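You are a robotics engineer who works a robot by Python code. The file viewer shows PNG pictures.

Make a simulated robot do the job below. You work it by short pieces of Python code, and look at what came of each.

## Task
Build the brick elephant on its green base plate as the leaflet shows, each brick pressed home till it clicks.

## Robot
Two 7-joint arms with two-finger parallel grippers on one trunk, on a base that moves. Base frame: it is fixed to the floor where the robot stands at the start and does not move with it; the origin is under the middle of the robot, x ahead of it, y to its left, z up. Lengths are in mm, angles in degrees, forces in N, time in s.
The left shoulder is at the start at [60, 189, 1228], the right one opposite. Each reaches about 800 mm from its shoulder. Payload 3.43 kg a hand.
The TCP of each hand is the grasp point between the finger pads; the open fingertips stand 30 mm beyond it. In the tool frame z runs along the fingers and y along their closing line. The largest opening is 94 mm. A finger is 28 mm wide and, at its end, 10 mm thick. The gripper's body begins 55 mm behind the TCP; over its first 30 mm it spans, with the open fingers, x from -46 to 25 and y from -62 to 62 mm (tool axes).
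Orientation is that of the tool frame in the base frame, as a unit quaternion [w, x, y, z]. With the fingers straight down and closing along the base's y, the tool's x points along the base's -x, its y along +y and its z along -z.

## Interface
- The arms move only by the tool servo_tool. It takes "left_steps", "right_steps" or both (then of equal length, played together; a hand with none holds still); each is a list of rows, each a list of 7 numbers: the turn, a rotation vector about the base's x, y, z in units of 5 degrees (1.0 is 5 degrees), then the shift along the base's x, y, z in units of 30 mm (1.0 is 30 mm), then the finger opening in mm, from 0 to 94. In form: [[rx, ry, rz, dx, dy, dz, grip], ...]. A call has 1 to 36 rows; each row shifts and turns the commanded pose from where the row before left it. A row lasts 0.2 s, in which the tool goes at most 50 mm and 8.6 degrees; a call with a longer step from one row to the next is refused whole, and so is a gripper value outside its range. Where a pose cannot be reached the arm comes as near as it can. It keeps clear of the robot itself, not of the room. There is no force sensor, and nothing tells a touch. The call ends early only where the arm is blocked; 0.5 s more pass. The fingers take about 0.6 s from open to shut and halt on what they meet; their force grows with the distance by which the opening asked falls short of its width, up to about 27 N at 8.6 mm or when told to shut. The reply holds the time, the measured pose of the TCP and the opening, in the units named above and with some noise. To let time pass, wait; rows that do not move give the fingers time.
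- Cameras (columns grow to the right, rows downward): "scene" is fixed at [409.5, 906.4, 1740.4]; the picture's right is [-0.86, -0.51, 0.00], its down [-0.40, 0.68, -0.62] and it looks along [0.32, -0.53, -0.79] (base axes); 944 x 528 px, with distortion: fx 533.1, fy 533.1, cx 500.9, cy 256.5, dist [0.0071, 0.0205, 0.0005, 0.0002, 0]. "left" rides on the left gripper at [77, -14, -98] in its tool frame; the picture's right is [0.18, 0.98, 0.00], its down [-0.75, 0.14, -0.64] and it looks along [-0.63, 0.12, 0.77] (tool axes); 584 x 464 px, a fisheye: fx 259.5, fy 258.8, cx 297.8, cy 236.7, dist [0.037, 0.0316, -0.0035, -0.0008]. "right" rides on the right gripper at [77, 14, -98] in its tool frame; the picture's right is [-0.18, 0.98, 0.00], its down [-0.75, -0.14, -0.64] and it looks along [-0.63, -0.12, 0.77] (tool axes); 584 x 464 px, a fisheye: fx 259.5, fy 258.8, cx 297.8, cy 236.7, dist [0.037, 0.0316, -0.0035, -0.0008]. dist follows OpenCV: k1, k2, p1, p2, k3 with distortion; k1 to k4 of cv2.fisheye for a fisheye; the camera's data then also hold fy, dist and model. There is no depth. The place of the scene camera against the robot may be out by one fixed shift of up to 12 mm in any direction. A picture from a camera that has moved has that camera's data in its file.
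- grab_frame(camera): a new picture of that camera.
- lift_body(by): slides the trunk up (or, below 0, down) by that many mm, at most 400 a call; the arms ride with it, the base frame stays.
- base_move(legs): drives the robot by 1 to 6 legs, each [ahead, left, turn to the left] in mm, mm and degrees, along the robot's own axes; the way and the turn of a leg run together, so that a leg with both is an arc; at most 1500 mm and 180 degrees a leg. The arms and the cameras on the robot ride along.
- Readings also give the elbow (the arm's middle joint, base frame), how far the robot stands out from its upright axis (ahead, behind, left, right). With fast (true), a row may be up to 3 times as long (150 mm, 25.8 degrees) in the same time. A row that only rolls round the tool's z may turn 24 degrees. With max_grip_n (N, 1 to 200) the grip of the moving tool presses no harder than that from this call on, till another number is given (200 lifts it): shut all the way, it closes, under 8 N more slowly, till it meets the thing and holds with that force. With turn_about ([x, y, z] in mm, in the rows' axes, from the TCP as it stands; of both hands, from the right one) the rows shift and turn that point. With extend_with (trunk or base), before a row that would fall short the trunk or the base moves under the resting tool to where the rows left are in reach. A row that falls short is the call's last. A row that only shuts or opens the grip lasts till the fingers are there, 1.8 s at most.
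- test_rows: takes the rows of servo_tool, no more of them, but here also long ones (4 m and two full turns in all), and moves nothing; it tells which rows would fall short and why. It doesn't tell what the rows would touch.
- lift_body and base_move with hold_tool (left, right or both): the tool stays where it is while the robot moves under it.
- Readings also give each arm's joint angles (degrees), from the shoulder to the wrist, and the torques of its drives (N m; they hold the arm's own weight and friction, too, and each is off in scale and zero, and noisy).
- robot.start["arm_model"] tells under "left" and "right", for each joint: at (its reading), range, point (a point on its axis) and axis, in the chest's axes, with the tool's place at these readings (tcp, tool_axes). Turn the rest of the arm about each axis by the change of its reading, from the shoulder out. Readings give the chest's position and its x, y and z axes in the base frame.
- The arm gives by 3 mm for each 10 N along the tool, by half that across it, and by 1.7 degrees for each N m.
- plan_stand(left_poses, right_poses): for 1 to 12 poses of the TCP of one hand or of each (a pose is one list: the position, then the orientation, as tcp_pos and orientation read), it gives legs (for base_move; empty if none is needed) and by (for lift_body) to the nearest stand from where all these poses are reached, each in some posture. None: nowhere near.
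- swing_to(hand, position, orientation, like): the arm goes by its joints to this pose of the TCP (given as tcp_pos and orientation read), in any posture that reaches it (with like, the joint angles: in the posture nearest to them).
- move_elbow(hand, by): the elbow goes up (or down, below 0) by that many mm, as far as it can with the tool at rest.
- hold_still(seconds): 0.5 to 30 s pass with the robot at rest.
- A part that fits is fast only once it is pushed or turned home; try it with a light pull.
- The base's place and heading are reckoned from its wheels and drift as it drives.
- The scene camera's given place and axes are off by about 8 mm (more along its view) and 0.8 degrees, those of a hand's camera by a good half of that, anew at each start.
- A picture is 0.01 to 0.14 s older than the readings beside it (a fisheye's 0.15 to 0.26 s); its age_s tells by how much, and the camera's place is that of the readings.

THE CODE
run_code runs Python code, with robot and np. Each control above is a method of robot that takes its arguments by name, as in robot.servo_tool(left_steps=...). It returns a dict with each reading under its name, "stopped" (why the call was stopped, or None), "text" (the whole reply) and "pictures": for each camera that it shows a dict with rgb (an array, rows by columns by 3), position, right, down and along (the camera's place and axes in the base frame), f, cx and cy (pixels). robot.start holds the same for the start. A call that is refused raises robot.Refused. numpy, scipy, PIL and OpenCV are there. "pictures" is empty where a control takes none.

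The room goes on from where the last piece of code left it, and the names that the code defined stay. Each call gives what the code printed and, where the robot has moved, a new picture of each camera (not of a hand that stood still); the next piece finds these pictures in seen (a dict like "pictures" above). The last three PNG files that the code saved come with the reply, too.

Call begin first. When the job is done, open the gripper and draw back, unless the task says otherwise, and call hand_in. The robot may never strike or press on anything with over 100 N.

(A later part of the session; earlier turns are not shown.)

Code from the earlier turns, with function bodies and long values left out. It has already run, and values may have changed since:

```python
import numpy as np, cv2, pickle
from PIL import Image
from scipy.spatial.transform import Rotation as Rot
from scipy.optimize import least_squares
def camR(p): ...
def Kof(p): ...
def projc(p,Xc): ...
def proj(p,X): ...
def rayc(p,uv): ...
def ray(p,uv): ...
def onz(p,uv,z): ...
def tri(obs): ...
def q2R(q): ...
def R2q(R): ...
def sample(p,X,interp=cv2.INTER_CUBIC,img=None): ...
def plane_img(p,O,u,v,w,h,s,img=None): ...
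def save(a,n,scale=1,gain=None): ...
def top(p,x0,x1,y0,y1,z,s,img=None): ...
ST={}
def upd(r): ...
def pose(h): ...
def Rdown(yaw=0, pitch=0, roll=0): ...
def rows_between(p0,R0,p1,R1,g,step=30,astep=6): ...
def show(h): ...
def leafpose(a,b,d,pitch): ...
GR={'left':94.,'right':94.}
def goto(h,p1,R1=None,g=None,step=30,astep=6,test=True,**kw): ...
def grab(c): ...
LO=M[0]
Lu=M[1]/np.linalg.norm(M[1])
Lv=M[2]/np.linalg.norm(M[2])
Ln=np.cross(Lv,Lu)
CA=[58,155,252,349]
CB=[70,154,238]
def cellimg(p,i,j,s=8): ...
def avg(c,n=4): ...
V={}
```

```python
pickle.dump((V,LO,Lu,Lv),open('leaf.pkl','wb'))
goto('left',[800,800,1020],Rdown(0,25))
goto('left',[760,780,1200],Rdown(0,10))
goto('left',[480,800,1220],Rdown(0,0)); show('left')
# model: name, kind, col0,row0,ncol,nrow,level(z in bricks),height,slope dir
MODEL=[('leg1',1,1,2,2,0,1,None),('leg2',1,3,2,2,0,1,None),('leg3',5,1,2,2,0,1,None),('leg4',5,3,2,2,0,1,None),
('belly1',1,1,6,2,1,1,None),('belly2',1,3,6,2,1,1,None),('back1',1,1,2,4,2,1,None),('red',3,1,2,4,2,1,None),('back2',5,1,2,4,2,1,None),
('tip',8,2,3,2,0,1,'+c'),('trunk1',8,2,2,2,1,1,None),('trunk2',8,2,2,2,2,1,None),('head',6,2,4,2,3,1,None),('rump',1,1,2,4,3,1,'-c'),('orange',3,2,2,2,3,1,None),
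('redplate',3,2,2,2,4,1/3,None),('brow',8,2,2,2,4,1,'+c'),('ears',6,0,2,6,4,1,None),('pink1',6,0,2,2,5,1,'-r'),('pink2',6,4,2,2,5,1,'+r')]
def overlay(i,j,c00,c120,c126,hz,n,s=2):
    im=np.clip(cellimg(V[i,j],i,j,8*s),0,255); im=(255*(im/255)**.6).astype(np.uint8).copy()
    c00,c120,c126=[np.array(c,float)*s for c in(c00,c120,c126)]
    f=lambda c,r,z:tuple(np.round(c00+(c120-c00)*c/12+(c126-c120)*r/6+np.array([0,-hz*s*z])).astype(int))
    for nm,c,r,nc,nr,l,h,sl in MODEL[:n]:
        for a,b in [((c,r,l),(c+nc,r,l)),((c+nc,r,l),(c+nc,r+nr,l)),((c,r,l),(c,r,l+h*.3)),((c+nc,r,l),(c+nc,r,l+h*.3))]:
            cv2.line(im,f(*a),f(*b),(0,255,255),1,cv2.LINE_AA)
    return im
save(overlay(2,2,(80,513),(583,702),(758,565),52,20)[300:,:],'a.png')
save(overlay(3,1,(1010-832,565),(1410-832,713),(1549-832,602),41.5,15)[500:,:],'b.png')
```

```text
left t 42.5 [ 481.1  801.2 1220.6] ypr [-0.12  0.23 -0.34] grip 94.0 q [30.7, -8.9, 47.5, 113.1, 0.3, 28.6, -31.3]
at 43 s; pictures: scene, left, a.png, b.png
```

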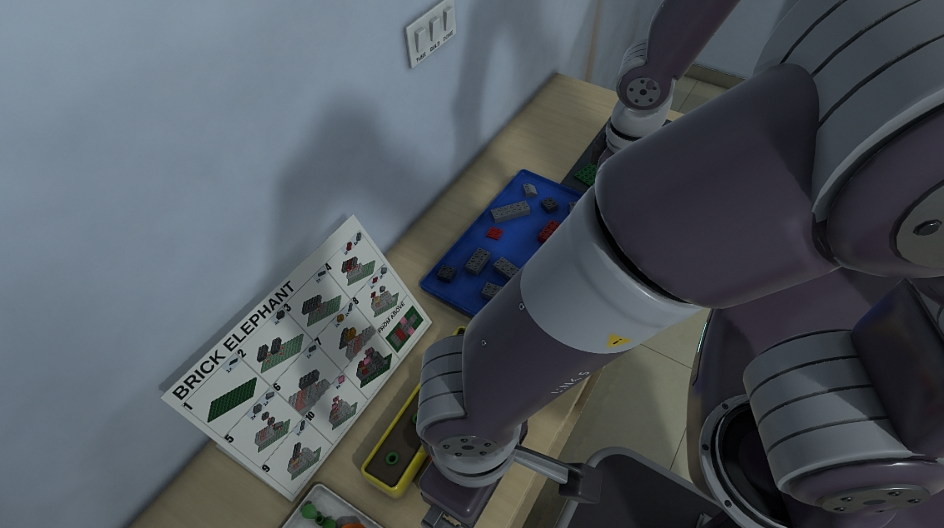

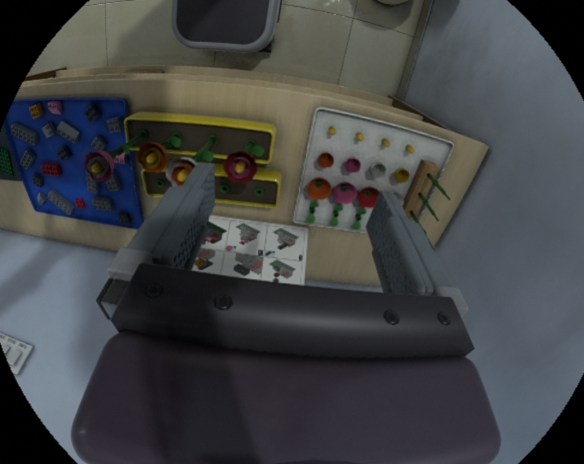

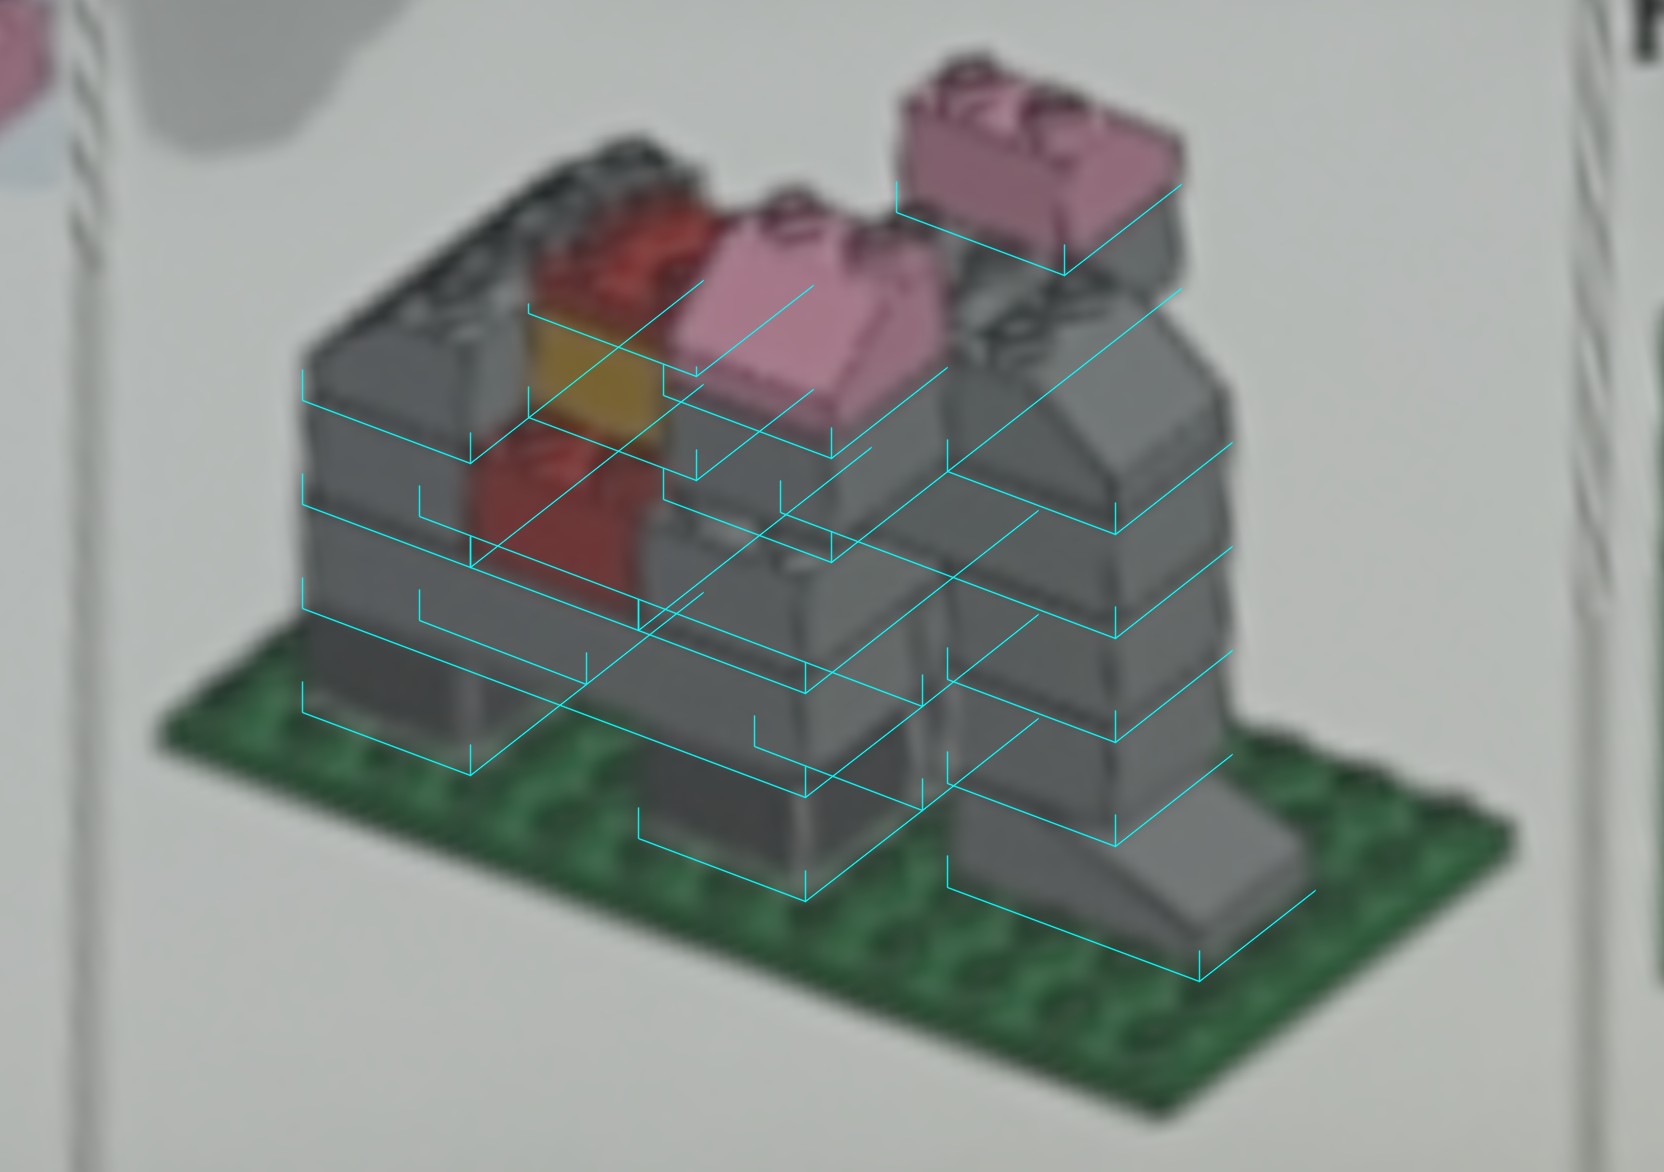

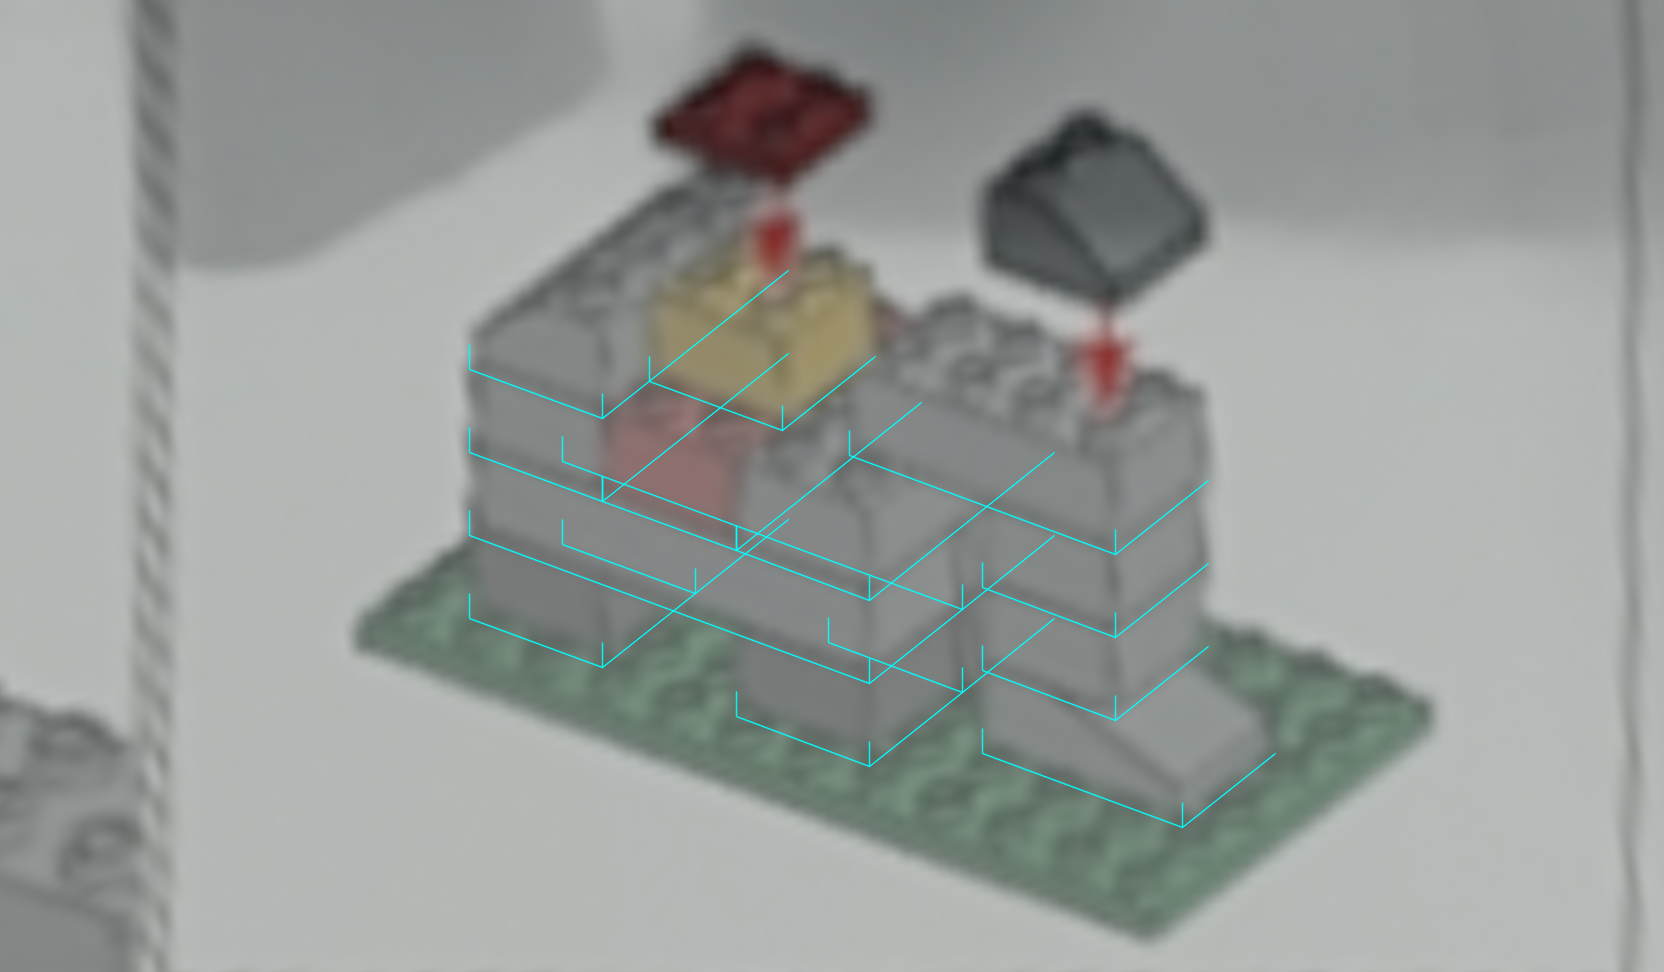

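```python
r=upd(robot.base_move(legs=[[0,-300,0]])); show('left'); show('right')
p,_=pose('left')
goto('left',[340,640,1200],Rdown(70,0)); show('left'); print(ST['stands out'],ST['robot x, y, heading'])
r=upd(robot.lift_body(by=-200)); print(r['text'])
```

```text
left t 44.7 [ 481.2  504.3 1222. ] ypr [-0.12  0.23 -0.34] grip 94.0 q [30.7, -8.9, 47.5, 113.1, 0.3, 28.6, -31.3]
right t 44.7 [ 526.6   59.9 1198.9] ypr [ 0.34  0.   -0.23] grip 93.8 q [-13.5, 7.2, 33.1, 119.8, 0.0, 20.0, 13.5]
left t 48.1 [ 339.2  637.  1200.5] ypr [69.96 -0.23  0.12] grip 94.0 q [72.9, -1.0, 45.4, 110.5, -0.3, 24.8, -2.8]
[375.0, 230.0, 507.0, 267.0] [199.5, 181.0, 0.4]
time: 51.1
left_tcp_pos: [339.4, 638.2, 1001.3]
left_orientation: [0.001, -0.573, 0.819, 0.002]
left_gripper_width: 94.0
left_joint angles: [72.8, -0.7, 45.5, 110.5, -0.3, 24.5, -2.8]
left_joint torques: [1.18, -7.47, -6.16, -1.42, -0.03, -0.23, -0.1]
left_elbow: [298.7, 495.0, 1438.6]
right_tcp_pos: [525.2, 57.7, 998.3]
right_orientation: [0.0, -0.003, 1.0, -0.001]
right_gripper_width: 93.8
right_joint angles: [-13.6, 5.4, 36.4, 117.8, 0.0, 20.5, 13.6]
right_joint torques: [-0.92, -6.99, -6.54, -3.33, 0.05, -0.1, 0.04]
right_elbow: [399.8, 25.3, 1445.7]
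trunk travel left (down, up): [-762.0, 228.0]
robot x, y, heading: [199.5, 181.0, 0.4]
stands out: [374.0, 230.0, 507.0, 267.0]
chest position: [200.5, 181.0, 1191.1]
chest axes: [[1.0, 0.0042, -0.0004], [-0.0042, 1.0, -0.0009], [0.0004, 0.0009, 1.0]]
at 51 s; pictures: scene, right, left
```

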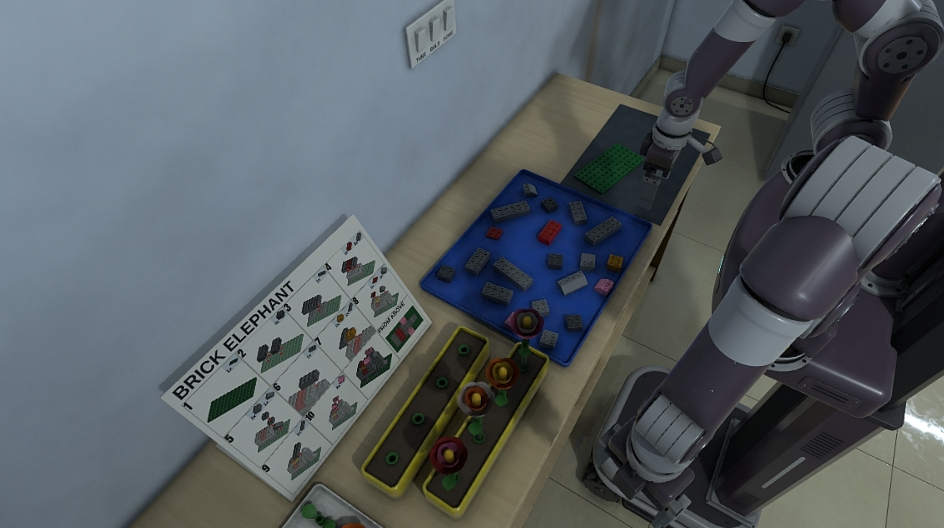

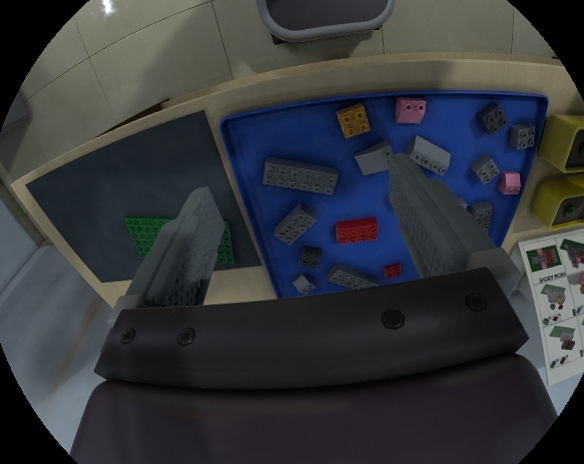

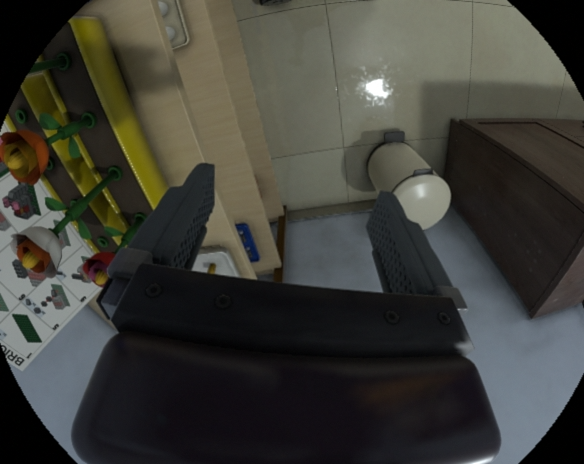

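```python
goto('right',[690,-210,900],Rdown(0,0))
def rd(n=1):
    out=[]
    for i in range(n):
        p=grab('right'); t,Rr=pose('right')
        out.append(np.r_[ST['time'],t,Rot.from_matrix(Rr@np.diag([-1.,1,-1])).as_euler('ZYX',degrees=True),p['position'],p['right'][0]*57.3,ST['chest position'][2]])
    return np.array(out)
print(rd(3))
upd(robot.hold_still(seconds=1)); print(rd(5))
for d in ([0,0,0],[0,0,0],[1,0,0],[1,0,0],[0,1,0],[0,1,0],[0,0,-1],[0,0,-1],[-2,-2,2]):
    upd(robot.servo_tool(right_steps=[[0,0,0,*(np.array(d)/30),94]])); print(d,pose('right')[0],rd(3).mean(0))
```

```text
[[  54.2   692.5  -211.9   902.3    -0.34    0.23   -0.    614.9  -195.3   999.9    10.92 1191.7 ]
 [  54.2   692.5  -211.9   902.3    -0.34    0.23   -0.    614.9  -195.3   999.9    10.92 1191.7 ]
 [  54.2   692.5  -211.9   902.3    -0.34    0.23   -0.    614.9  -195.3   999.9    10.92 1191.7 ]]
[[  55.2   692.3  -211.7   902.4    -0.34    0.23   -0.    614.8  -195.2  1000.     10.89 1191.7 ]
 [  55.2   692.3  -211.7   902.4    -0.34    0.23   -0.    614.8  -195.2  1000.     10.89 1191.7 ]
 [  55.2   692.3  -211.7   902.4    -0.34    0.23   -0.    614.8  -195.2  1000.     10.89 1191.7 ]
 [  55.2   692.3  -211.7   902.4    -0.34    0.23   -0.    614.8  -195.2  1000.     10.89 1191.7 ]
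 [  55.2   692.3  -211.7   902.4    -0.34    0.23   -0.    614.8  -195.2  1000.     10.89 1191.7 ]]
[0, 0, 0] [ 692.3 -211.7  902.4] [  55.5   692.3  -211.7   902.4    -0.34    0.23   -0.    614.7  -195.2  1000.     10.89 1191.7 ]
[0, 0, 0] [ 692.3 -211.7  902.4] [  55.8   692.3  -211.7   902.4    -0.34    0.23   -0.    614.7  -195.2  1000.     10.89 1191.7 ]
[1, 0, 0] [ 693.2 -210.8  902.1] [  56.6   693.2  -210.8   902.1    -0.34    0.23   -0.    615.5  -195.5   998.5    10.74 1191.7 ]
[1, 0, 0] [ 693.9 -210.7  900.3] [  57.    693.9  -210.7   900.3    -0.34    0.23   -0.    617.2  -194.9  1000.1    10.78 1191.7 ]
[0, 1, 0] [ 693.7 -210.7  900.9] [  57.7   693.7  -210.7   900.9    -0.34    0.23   -0.    616.7  -193.7   999.1    10.87 1191.7 ]
[0, 1, 0] [ 693.6 -210.6  901. ] [  57.9   693.6  -210.6   901.     -0.34    0.23   -0.    616.6  -193.6   999.1    10.87 1191.7 ]
[0, 0, -1] [ 693.1 -208.8  899.5] [  58.3   693.1  -208.8   899.5    -0.34    0.23   -0.    616.1  -194.3   998.3    10.74 1191.7 ]
[0, 0, -1] [ 695.3 -208.2  898.2] [  58.7   695.3  -208.2   898.2    -0.23    0.23   -0.    615.5  -192.9   997.2    10.76 1191.7 ]
[-2, -2, 2] [ 690.8 -210.8  900.6] [  59.4   690.8  -210.8   900.6    -0.34    0.23   -0.    613.5  -197.2   997.5    10.87 1191.7 ]
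at 59 s; pictures: scene, right
```

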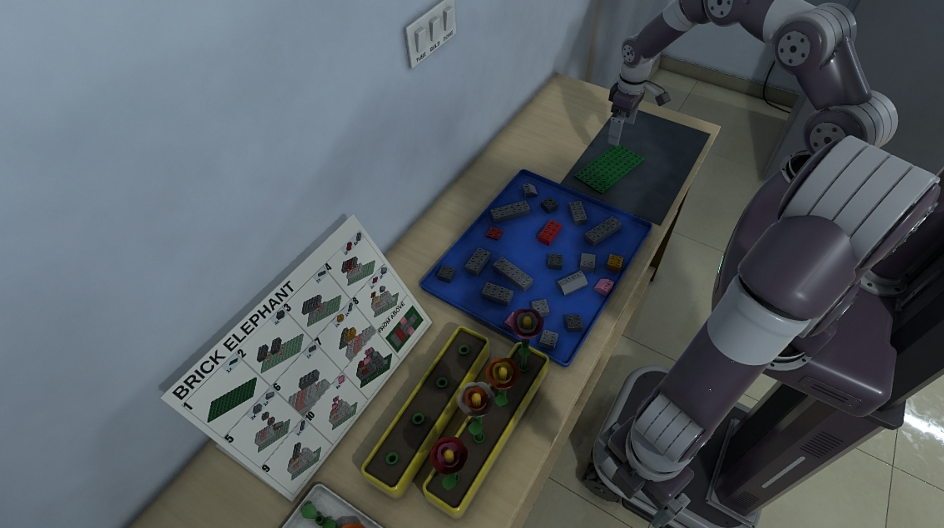

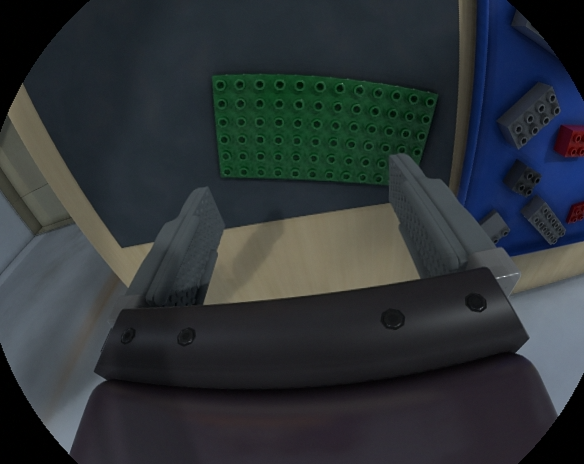

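```python
a=grab('right');b=grab('right')
print(np.std(a['rgb'].astype(float)-b['rgb']),a['age_s'],b['age_s'])
save(a['rgb'][50:210,190:460],'a.png',6,gain=.7)
save(a['rgb'][60:260,470:584],'b.png',6,gain=.7)
```

```text
1.6729508793116123 0.192 0.192
at 59 s; pictures: a.png, b.png
```

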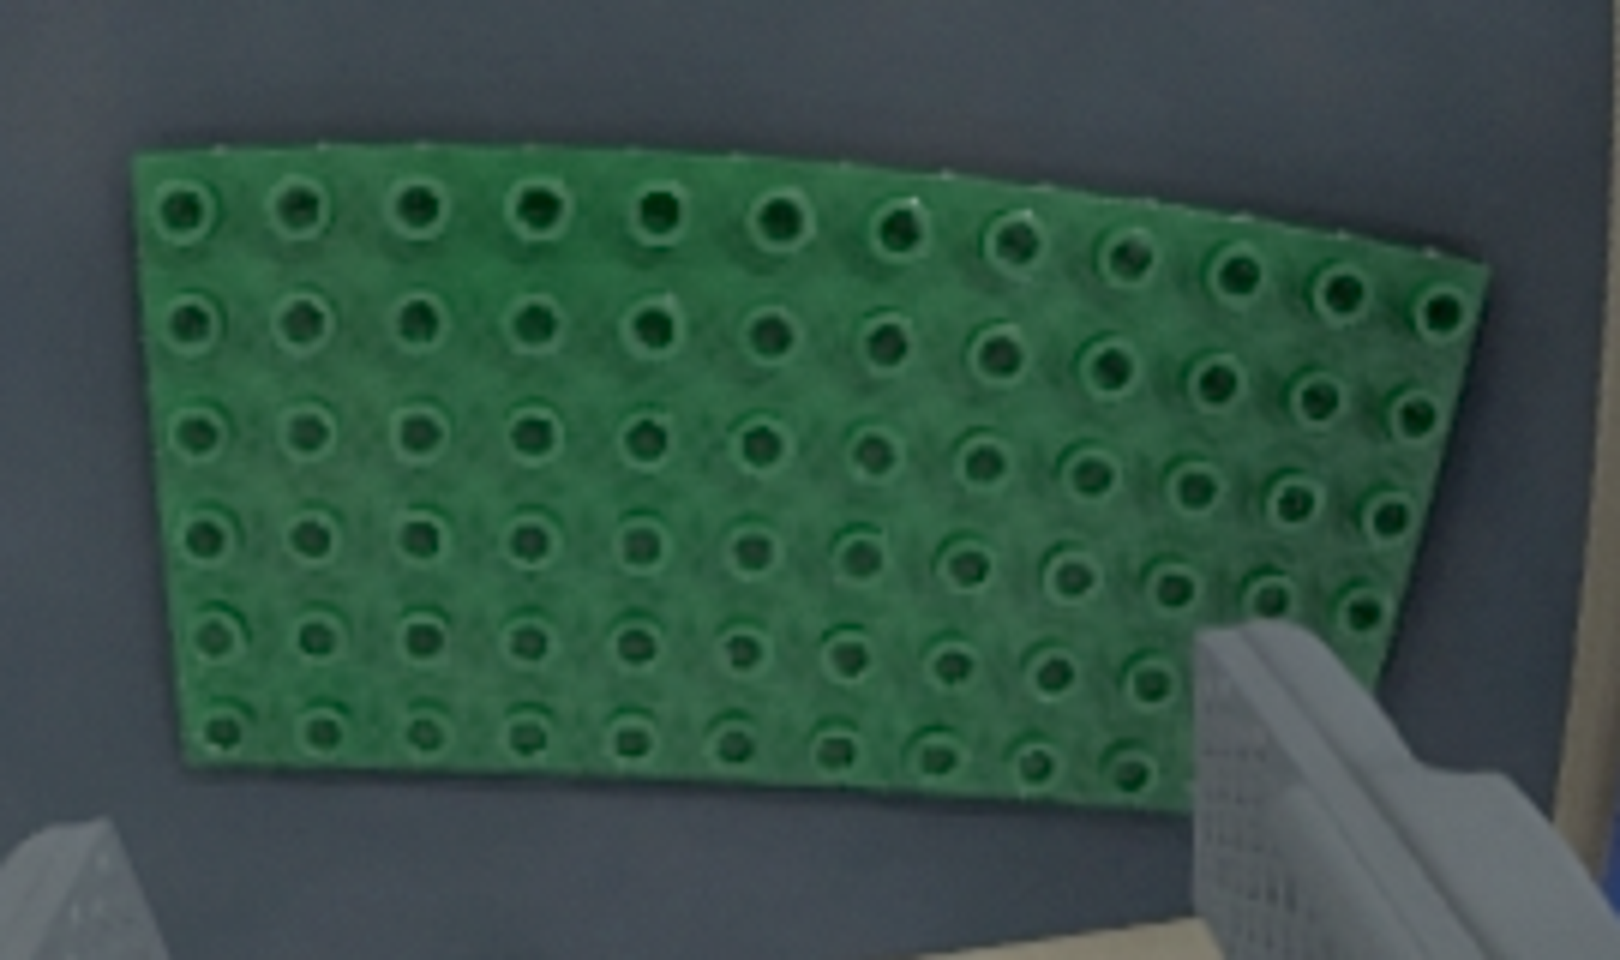

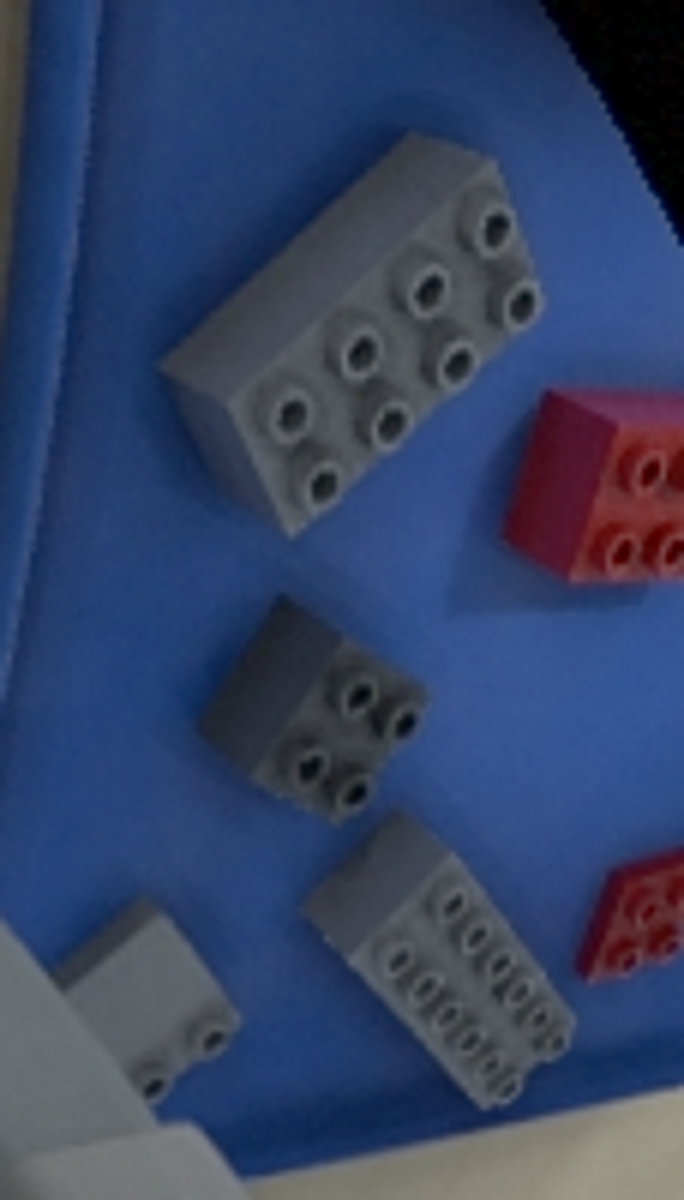

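```python
lib4=r'''
CMD={}
def resync(h): CMD[h]=list(pose(h))
def mv(p1=None,R1=None,g=None,h='right',step=30,astep=6,test=True,hold=0,via=(),**kw):
    p0,R0=CMD[h]
    if p1 is None: p1=p0
    if R1 is None: R1=R0
    if g is None: g=GR[h]
    rows=[]
    for pv,Rv in list(via)+[(p1,R1)]:
        rows+=rows_between(p0,R0,pv,Rv,g,step,astep); p0=np.array(pv,float); R0=Rv
    rows+=[[0,0,0,0,0,0,float(g)]]*hold
    if len(rows)>36: raise RuntimeError('too many rows %d'%len(rows))
    if test:
        t=robot.test_rows(**{h+'_steps':rows})['text']
        if 'would fall short' in t: raise RuntimeError(t)
    r=upd(robot.servo_tool(**{h+'_steps':rows},**kw))
    GR[h]=g; CMD[h]=[np.array(p1,float),R1]
    ST['text']=r['text']
    if r.get('stopped'): print(r['text']); raise RuntimeError('stopped')
    return r
def err(h='right'):
    p,R=pose(h); return p-CMD[h][0], np.degrees(Rot.from_matrix(R@CMD[h][1].T).as_rotvec())
def snap(h='right',n=2):
    ps=[grab(h) for i in range(n)]
    p=dict(ps[-1]); p['rgb']=np.mean([q['rgb'].astype(np.float32) for q in ps],0)
    p['tcp'],p['Rt']=pose(h); p['cmd']=[CMD[h][0].copy(),CMD[h][1].copy()] if h in CMD else None; p['grip']=ST[h+'_gripper_width']; p['q']=ST[h+'_joint angles']
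    return p
'''
open('lib4.py','w').write(lib4); exec(lib4)
resync('right'); CMD['right'][0]=np.array([691.3,-210.8,901.3])
PC=np.array([705.,-212,770])
def viewpose(T,yaw,pitch,roll,dist,ang=22):
    Rr=Rdown(yaw,pitch,roll); a=np.radians(ang)
    d=Rr@np.array([-np.sin(a),-0.07,np.cos(a)]); C=np.array(T)-dist*d
    return C-Rr@np.array([77,14,-98.]),Rr
CAL=[]
views=[(0,0,0,230,22),(0,0,0,190,22),(0,0,0,300,15),(0,20,0,200,25),(0,-15,0,200,22),(0,0,20,210,22),(0,0,-20,210,22),(40,0,0,200,22),(80,0,0,200,22),(80,15,10,230,30),(120,0,0,210,22),(40,-10,-10,260,10),(-40,0,0,200,22),(-80,0,0,200,22),(-80,15,-10,230,30),(-110,0,0,210,22),(-40,-10,10,260,10),(-14,0,0,180,28)]
for v in views:
    p,Rr=viewpose(PC,*v)
    try: mv(p,Rr,hold=3)
    except RuntimeError as e: print(v,e); continue
    CAL.append(snap()); print(v,p,*err(),ST['chest position'][2])
```

```text
(0, 0, 0, 230, 22) [ 695.84 -209.9   885.25] [ 0.96 -0.7  -1.95] [ 0.34 -0.11  0.23] 1191.7
(0, 0, 0, 190, 22) [ 710.82 -212.7   848.16] [-1.22  0.1  -1.46] [ 0.34 -0.23  0.23] 1191.7
(0, 0, 0, 300, 15) [ 704.35 -205.    961.78] [-0.05  0.   -0.38] [ 0.34 -0.23  0.23] 1191.7
(0, 20, 0, 200, 25) [ 669.45 -212.    845.67] [ 0.15  0.9  -4.27] [-0.19 -0.04  0.43] 1191.7
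(0, -15, 0, 200, 22) right hand would fall short: row 6 (row 6: joint 6 at its end (1 is at the shoulder); short by 8.0 mm and 5.0 degrees; no clear posture reaches the last pose from here; it does with the base 100.0 mm ahead and 0.0 to the left; it does with the tool turned by [0.0, -15.0, 0.0] degrees about the base axes; with extend_with the robot looks for a place from which the rows are in reach)
(0, 0, 20, 210, 22) right hand would fall short: row 5 (row 5: joint 6 at its end (1 is at the shoulder); short by 3.0 mm and 2.0 degrees; another posture of the arm reaches the last pose; with extend_with the robot looks for a place from which the rows are in reach)
(0, 0, -20, 210, 22) [ 703.33 -178.27  860.64] [ 0.67  1.17 -0.24] [-0.04  0.04  0.23] 1184.9
(40, 0, 0, 200, 22) [ 706.59 -210.66  857.44] [-0.39  1.26 -1.14] [ 0.19 -0.18  0.24] 1184.9
(80, 0, 0, 200, 22) [ 705.36 -209.95  857.44] [ 1.84  0.65 -1.24] [ 0.32 -0.03  0.18] 1184.9
(80, 15, 10, 230, 30) right hand would fall short: row 3, 4 (row 3: joint 6 at its end (1 is at the shoulder); short by 13.0 mm and 3.0 degrees; no clear posture reaches the last pose from here; it does with the base 100.0 mm ahead and 0.0 to the left; it does with the tool turned by [-2.0, -14.0, -4.0] degrees about the base axes; with extend_with the robot looks for a place from which the rows are in reach)
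(120, 0, 0, 210, 22) [ 705.23 -213.79  866.71] [-0.23  0.69  0.09] [-0.08  0.31  0.25] 1184.9
(40, -10, -10, 260, 10) [ 729.34 -150.35  917.04] [ 0.06 -0.25 -0.44] [ 0.1  -0.17  0.21] 1184.9
(-40, 0, 0, 200, 22) [ 706.59 -213.34  857.44] [-0.59 -0.16 -1.94] [-0.25 -0.03  0.23] 1184.9
(-80, 0, 0, 200, 22) [ 705.36 -214.05  857.44] [-0.66  0.45 -1.34] [-0.03  0.32  0.14] 1184.9
(-80, 15, -10, 230, 30) [ 713.5  -147.14  856.07] [-0.4   0.04 -2.47] [-0.32  0.05  0.37] 1184.9
(-110, 0, 0, 210, 22) [ 706.23 -210.67  866.71] [-0.23 -0.23 -1.41] [-0.41 -0.01  0.05] 1184.9
(-40, -10, 10, 260, 10) right hand would fall short: row 10, 11, 12 (row 10: joint 6 at its end (1 is at the shoulder); short by 7.0 mm and 5.0 degrees; no clear posture reaches the last pose from here; it does with the base 100.0 mm ahead and 0.0 to the left; it does with the tool turned by [1.0, -15.0, -4.0] degrees about the base axes; with extend_with the robot looks for a place from which the rows are in reach)
(-14, 0, 0, 180, 28) [ 697.38 -211.54  830.93] [-1.28 -0.46 -0.53] [-0.1   0.13 -0.14] 1184.1
at 90 s; pictures: scene, right
```

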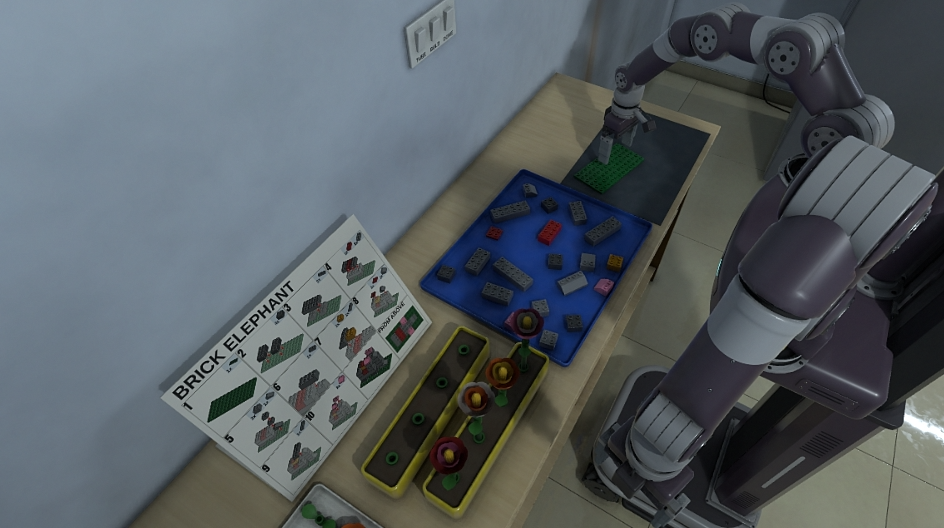

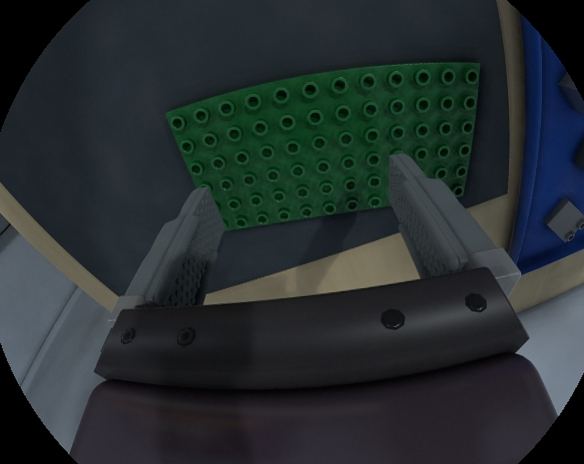

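```python
lib5=r'''
PIT=16.; SH=4.5
def T4(R,t):
    T=np.eye(4); T[:3,:3]=R; T[:3,3]=t; return T
def xf(T,X): return np.asarray(X,float)@T[:3,:3].T+T[:3,3]
def dT(v): return T4(Rot.from_rotvec(np.radians(v[3:6])).as_matrix(),v[:3])
def Tyaw(x,y,z,yaw): return T4(Rot.from_euler('z',yaw,degrees=True).as_matrix(),[x,y,z])
def v6(T): return np.r_[T[:3,3],np.degrees(Rot.from_matrix(T[:3,:3]).as_rotvec())]
inv=np.linalg.inv
def gray(p):
    if 'g' not in p:
        a=p['rgb'].astype(np.float32); p['g']=np.log(a@np.array([.35,.45,.2],np.float32)+6).astype(np.float32)
    return p['g']
def _tmpl(s=4,R=5.6,rin=2.7,rout=4.6):
    n=int(R*s); a,b=np.meshgrid(np.arange(-n,n+1)/s,np.arange(-n,n+1)/s); r=np.hypot(a,b)
    t=np.where(r<rin,-1.,np.where(r<rout,.7,0.)).astype(np.float32)
    return cv2.GaussianBlur(t,(0,0),.45*s)
TM=_tmpl()
def find_stud(p,Tco,X,rad=4,s=4,mask=None):
    # Tco object->camera ; X stud top centre in object frame. returns refined object-frame point, score
    n=TM.shape[0]//2+int(rad*s); a,b=np.meshgrid(np.arange(-n,n+1)/s,np.arange(-n,n+1)/s)
    G=np.stack([X[0]+a,X[1]+b,X[2]+0*a],-1); uv=projc(p,xf(Tco,G)).astype(np.float32)
    c=uv[n,n]
    if not(6<c[0]<578 and 6<c[1]<458) or np.hypot(c[0]-297.8,c[1]-236.7)>290: return None,0
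    if mask is not None and mask[int(c[1]),int(c[0])]: return None,0
    pa=cv2.remap(gray(p),uv[...,0],uv[...,1],cv2.INTER_CUBIC)
    m=cv2.matchTemplate(pa,TM,cv2.TM_CCOEFF_NORMED)
    j,i=np.unravel_index(m.argmax(),m.shape)
    if i in(0,m.shape[1]-1) or j in(0,m.shape[0]-1): return None,0
    f=lambda l,c,r:.5*(l-r)/(l-2*c+r-1e-9)
    k=m.shape[0]//2
    return np.array([X[0]+(i+f(*m[j,i-1:i+2])-k)/s,X[1]+(j+f(*m[j-1:j+2,i])-k)/s,X[2]]),float(m[j,i])
def studs_obs(p,Tco,Xs,rad=4,thr=.55,mask=None):
    P=[];U=[];Sc=[]
    for X in Xs:
        Y,sc=find_stud(p,Tco,X,rad,mask=mask)
        if Y is not None and sc>thr: P.append(X);U.append(projc(p,xf(Tco,Y)));Sc.append(sc)
    return np.array(P),np.array(U),np.array(Sc)
def pnp(p,Tco,P,U):
    f=lambda v:(projc(p,xf(Tco@dT(v),P))-U).ravel()
    r=least_squares(f,np.zeros(6),loss='soft_l1',f_scale=.3)
    return Tco@dT(r.x),np.hypot(*r.fun.reshape(-1,2).T)
def plate_studs(): return np.array([[(c-5.5)*PIT,(r-2.5)*PIT,SH] for c in range(12) for r in range(6)])
def Tcam_given(p): return T4(camR(p).T,p['position'])
'''
open('lib5.py','w').write(lib5); exec(lib5)
a=CAL[0]
save(top(a,620,800,-340,-80,765,5),'a.png',gain=.7)
Xn=np.mean([inv(T4(p['Rt'],p['tcp']))@Tcam_given(p) for p in CAL],0); print(Xn)
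```

```text
<string>:58: RuntimeWarning: invalid value encountered in power
<string>:59: RuntimeWarning: invalid value encountered in cast
[[ -0.18  -0.75  -0.63  77.21]
 [  0.98  -0.14  -0.12  14.87]
 [  0.    -0.64   0.77 -97.96]
 [  0.     0.     0.     1.  ]]
at 90 s; pictures: a.png
```

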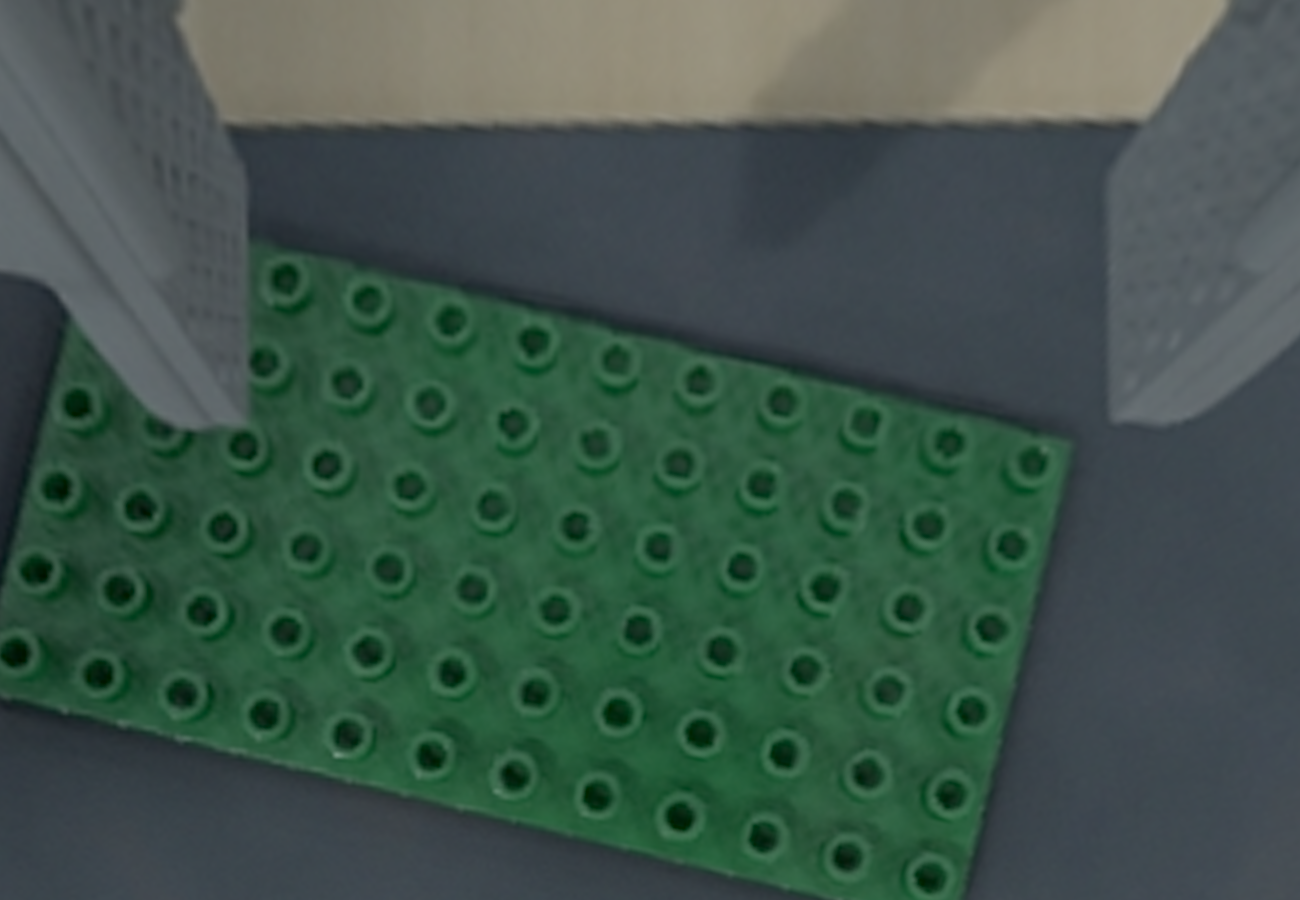

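```python
def save(a,n,scale=1,gain=None):
    a=np.clip(np.asarray(a,float),0,255)
    if gain: a=255*(a/255.)**gain
    im=Image.fromarray(a.astype(np.uint8))
    if scale!=1: im=im.resize((int(im.width*scale),int(im.height*scale)),Image.BICUBIC)
    im.save(n)
def t2w(u,v): return np.array([800-v/5,-80-u/5,765])
U=np.array([proj(a,t2w(*q)) for q in [(17,652),(930,877),(1031,463),(77,403)]])
P=np.array([[-88,-40,SH],[88,-40,SH],[88,40,SH],[-88,8,SH]],float)
Tco,e=pnp(a,inv(Tcam_given(a))@Tyaw(695,-185,775,-104),P,U); print(e)
TP=Tcam_given(a)@Tco; print(v6(TP))
def fit_plate_free(p,Tco,Xs=None,rads=(7,3,2),mask=None):
    if Xs is None: Xs=plate_studs()
    for rad in rads:
        P,U,Sc=studs_obs(p,Tco,Xs,rad,mask=mask); Tco,e=pnp(p,Tco,P,U)
    k=e<.8
    return Tco,P[k],U[k],e[k],Sc[k]
OB=[]
for p in CAL:
    Tco,P,U,e,Sc=fit_plate_free(p,inv(Tcam_given(p))@TP)
    OB.append((Tco,P,U)); T=Tcam_given(p)@Tco
    print(len(P),round(np.sqrt((e**2).mean()),3),round(Sc.mean(),2),T[:3,3],Rot.from_matrix(T[:3,:3]).as_euler('ZYX',degrees=True))
```

```text
[0.14 0.07 0.04 0.14]
[ 683.98 -185.73  774.21    0.32    0.23 -103.77]
67 0.106 0.89 [ 683.68 -185.53  774.78] [-103.85   -0.21   -0.14]
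67 0.125 0.88 [ 685.07 -185.64  776.57] [-103.83   -0.27   -0.2 ]
72 0.145 0.9 [ 684.32 -185.29  776.29] [-103.88    0.05    0.14]
65 0.149 0.89 [ 682.28 -184.98  771.48] [-103.89   -0.32   -0.21]
64 0.129 0.88 [ 684.52 -183.52  774.56] [-104.     -0.19   -0.3 ]
62 0.171 0.88 [ 684.26 -192.07  776.01] [-103.96   -0.41    0.17]
Traceback (most recent call last):
  File "code17", line 21, in <module>
    Tco,P,U,e,Sc=fit_plate_free(p,inv(Tcam_given(p))@TP)
                 ~~~~~~~~~~~~~~^^^^^^^^^^^^^^^^^^^^^^^^^
  File "code17", line 16, in fit_plate_free
    P,U,Sc=studs_obs(p,Tco,Xs,rad,mask=mask); Tco,e=pnp(p,Tco,P,U)
                                                    ~~~^^^^^^^^^^^
ValueError: matmul: Input operand 1 has a mismatch in its core dimension 0, with gufunc signature (n?,k),(k,m?)->(n?,m?) (size 3 is different from 0)
at 90 s; pictures: none, as the robot has not moved
```

```python
u,s_,vt=np.linalg.svd(Xn[:3,:3]); Xn=T4(u@vt,[77,14.5,-98])
def tool_meas(p):
    Rt=camR(p).T@Xn[:3,:3].T
    Rt=Rot.from_matrix([Rt,p['Rt']]).mean().as_matrix()
    return T4(Rt,.5*(p['tcp']+p['position']-Rt@Xn[:3,3]))
def handeye(idx,X0,TP0,scale=False):
    def f(v):
        X=X0@dT(v[:6]); T=TP0@dT(v[6:12]); out=[]
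        for i in idx:
            Tco=OB[i][0].copy(); Tco[:3,3]*=1+(v[12] if scale else 0)
            d=v6(inv(tool_meas(CAL[i]))@T@inv(Tco)@inv(X)); out+=list(d/[.6,.6,.6,.15,.15,.15])
        out+=list(v6(inv(Xn)@X)/[6,6,6,.7,.7,.7]); out.append(v[12])
        return np.array(out)
    r=least_squares(f,np.zeros(13)); cov=np.linalg.inv(r.jac.T@r.jac)
    return X0@dT(r.x[:6]),TP0@dT(r.x[6:12]),r,np.sqrt(np.diag(cov))
X=Xn
for i in range(6,len(CAL)):
    X,TP,r,sd=handeye(range(i),X,TP)
    Tco,P,U,e,Sc=fit_plate_free(CAL[i],inv(tool_meas(CAL[i])@X)@TP); OB.append((Tco,P,U)); print(i,len(P),np.sqrt((e**2).mean()))
X,TP,r,sd=handeye(range(len(CAL)),X,TP,True)
print('X',X[:3,3],v6(inv(Xn)@X)[3:],'scale',r.x[12]*100,sd[12]*100); print(sd); print(TP[:3,3],Rot.from_matrix(TP[:3,:3]).as_euler('ZYX',degrees=True))
print(r.fun[:-7].reshape(-1,6)*[.6,.6,.6,.15,.15,.15])
```

```text
6 72 0.1219770758293234
7 70 0.11798778671873494
8 70 0.14604762550070446
9 70 0.1423312958588778
10 62 0.1757881495645794
11 72 0.15367335147769914
12 69 0.15714438940971073
13 63 0.13690547582729262
X [ 68.36  11.75 -91.21] [-0.25 -0.1   0.46] scale 0.031669935777038145 0.45664604246548324
[0.34 0.83 1.26 0.05 0.14 0.15 0.23 0.23 1.04 0.05 0.05 0.2  0.  ]
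[ 694.4  -188.33  769.15] [-104.28   -0.      0.1 ]
[[ 0.25  0.1  -0.6   0.05 -0.02  0.02]
 [ 0.04  0.23  0.56  0.02 -0.05  0.03]
 [-0.73  0.1   0.14  0.24  0.34  0.01]
 [-0.9  -0.42 -0.8   0.09 -0.09  0.01]
 [ 0.44 -0.12  0.19  0.08 -0.02  0.02]
 [-0.23 -0.74  0.18 -0.2  -0.05 -0.13]
 [ 0.34  0.95  0.44 -0.12 -0.25 -0.06]
 [ 0.14  0.25  0.42  0.2   0.1   0.01]
 [-0.33 -0.21  0.47 -0.14  0.05  0.05]
 [-0.12 -0.14 -0.05  0.05  0.06  0.05]
 [ 0.2   0.23  0.01 -0.07 -0.12  0.05]
 [ 1.   -0.4  -0.85 -0.02 -0.13  0.03]
 [-0.33  0.01 -0.   -0.17  0.22 -0.01]
 [ 0.15  0.12 -0.03 -0.04 -0.06 -0.08]]
at 90 s; pictures: none, as the robot has not moved
```

```python
def full_ba(X0,TP0,intr=False):
    n=len(CAL); TMs=[tool_meas(p) for p in CAL]
    def f(v):
        X=X0@dT(v[:6]); T=TP0@dT(v[6:12]); out=[]
        for i in range(n):
            p=dict(CAL[i]); 
            if intr: p['f']+=v[12]; p['fy']+=v[12]; p['cx']+=v[13]; p['cy']+=v[14]
            d=v[15+6*i:21+6*i]
            Tco=inv(TMs[i]@dT(d)@X)@T
            out.append(((projc(p,xf(Tco,OB[i][1]))-OB[i][2])/.2).ravel()); out.append(d/[.5,.5,.5,.06,.06,.06])
        out.append(v6(inv(Xn)@X)/[6,6,9,.7,.7,.7]); out.append(v[12:15]/3)
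        return np.concatenate(out)
    r=least_squares(f,np.zeros(15+6*n)); sd=np.sqrt(np.diag(np.linalg.inv(r.jac.T@r.jac)))
    return X0@dT(r.x[:6]),TP0@dT(r.x[6:12]),r,sd
for intr in (True,False):
    X2,TP2,r,sd=full_ba(X,TP,intr)
    print('X',X2[:3,3],v6(inv(Xn)@X2)[3:],r.x[12:15],r.cost,sd[:15]); print(TP2[:3,3],Rot.from_matrix(TP2[:3,:3]).as_euler('ZYX',degrees=True))
print(r.x[15:].reshape(-1,6))
X=X2;TP=TP2
def draw(p,segs,box=None,s=4,gain=.7,pts=None):
    # segs: list of (Nx3 camera-frame polyline, colour)
    x0,y0,x1,y1=box or (0,0,584,464)
    im=np.clip(p['rgb'][y0:y1,x0:x1],0,255); im=(255*(im/255.)**gain).astype(np.uint8)
    im=cv2.resize(im,None,fx=s,fy=s,interpolation=cv2.INTER_CUBIC)
    for Pl,c in segs:
        Pl=np.asarray(Pl,float); Q=np.concatenate([np.linspace(Pl[k],Pl[k+1],6) for k in range(len(Pl)-1)])
        uv=(projc(p,Q)-[x0,y0]+.5)*s-.5
        cv2.polylines(im,[np.round(uv*16).astype(np.int32)],False,c,1,cv2.LINE_AA,4)
    return im
def fingers(w):
    out=[]
    for sg in(1,-1):
        out.append((xf(inv(X),[[14,sg*w/2,-10],[14,sg*w/2,30],[-14,sg*w/2,30],[-14,sg*w/2,-10]]),(255,255,0)))
        out.append((xf(inv(X),[[14,sg*w/2,30],[14,sg*(w/2+10),30]]),(255,255,0)))
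    return out
F94=snap(); mv(CMD['right'][0]+[0,0,30],g=32,hold=4); F32=snap(); mv(g=0,hold=4); F0=snap(); print(F32['grip'],F0['grip'])
save(draw(F94,fingers(94),(150,130,470,320),4),'a.png'); save(np.hstack([draw(F32,fingers(F32['grip']),(220,120,380,320),5),draw(F0,fingers(F0['grip']),(220,120,380,320),5)]),'b.png')
```

```text
X [ 68.34  11.65 -90.54] [-0.27 -0.15  0.38] [-0.43 -0.47 -0.11] 276.6413602214699 [0.3  0.62 0.7  0.09 0.12 0.11 0.17 0.17 0.88 0.04 0.03 0.15 0.3  0.42 0.49]
[ 694.39 -188.36  768.85] [-104.2    -0.03    0.07]
X [ 68.5   11.79 -90.77] [-0.28 -0.08  0.4 ] [ 0. -0.  0.] 278.4667385279363 [0.28 0.61 0.66 0.03 0.11 0.11 0.17 0.17 0.87 0.04 0.03 0.15 3.   3.   3.  ]
[ 694.4  -188.35  768.8 ] [-104.23   -0.03    0.08]
[[ 0.12  0.01 -0.56  0.01  0.01  0.02]
 [-0.09  0.2   0.55 -0.    0.    0.03]
 [ 0.21 -0.41  0.25  0.07  0.05 -0.01]
 [-0.95 -0.49 -0.82  0.05 -0.02  0.  ]
 [ 0.32 -0.08  0.17  0.03  0.02  0.01]
 [-0.34 -0.52  0.12 -0.04 -0.03 -0.11]
 [ 0.09  1.01  0.31 -0.06 -0.1  -0.05]
 [ 0.19 -0.04  0.48  0.04  0.05  0.  ]
 [-0.28  0.15  0.41 -0.04  0.01  0.08]
 [-0.14 -0.19 -0.07  0.02  0.03  0.05]
 [ 0.03  0.33  0.03 -0.01 -0.04  0.05]
 [ 0.95 -0.33 -0.87  0.   -0.08  0.02]
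 [-0.15  0.23  0.09 -0.04  0.1  -0.02]
 [-0.    0.12 -0.06 -0.02 -0.   -0.07]]
31.4 0.5
at 93 s; pictures: scene, right, a.png, b.png
```

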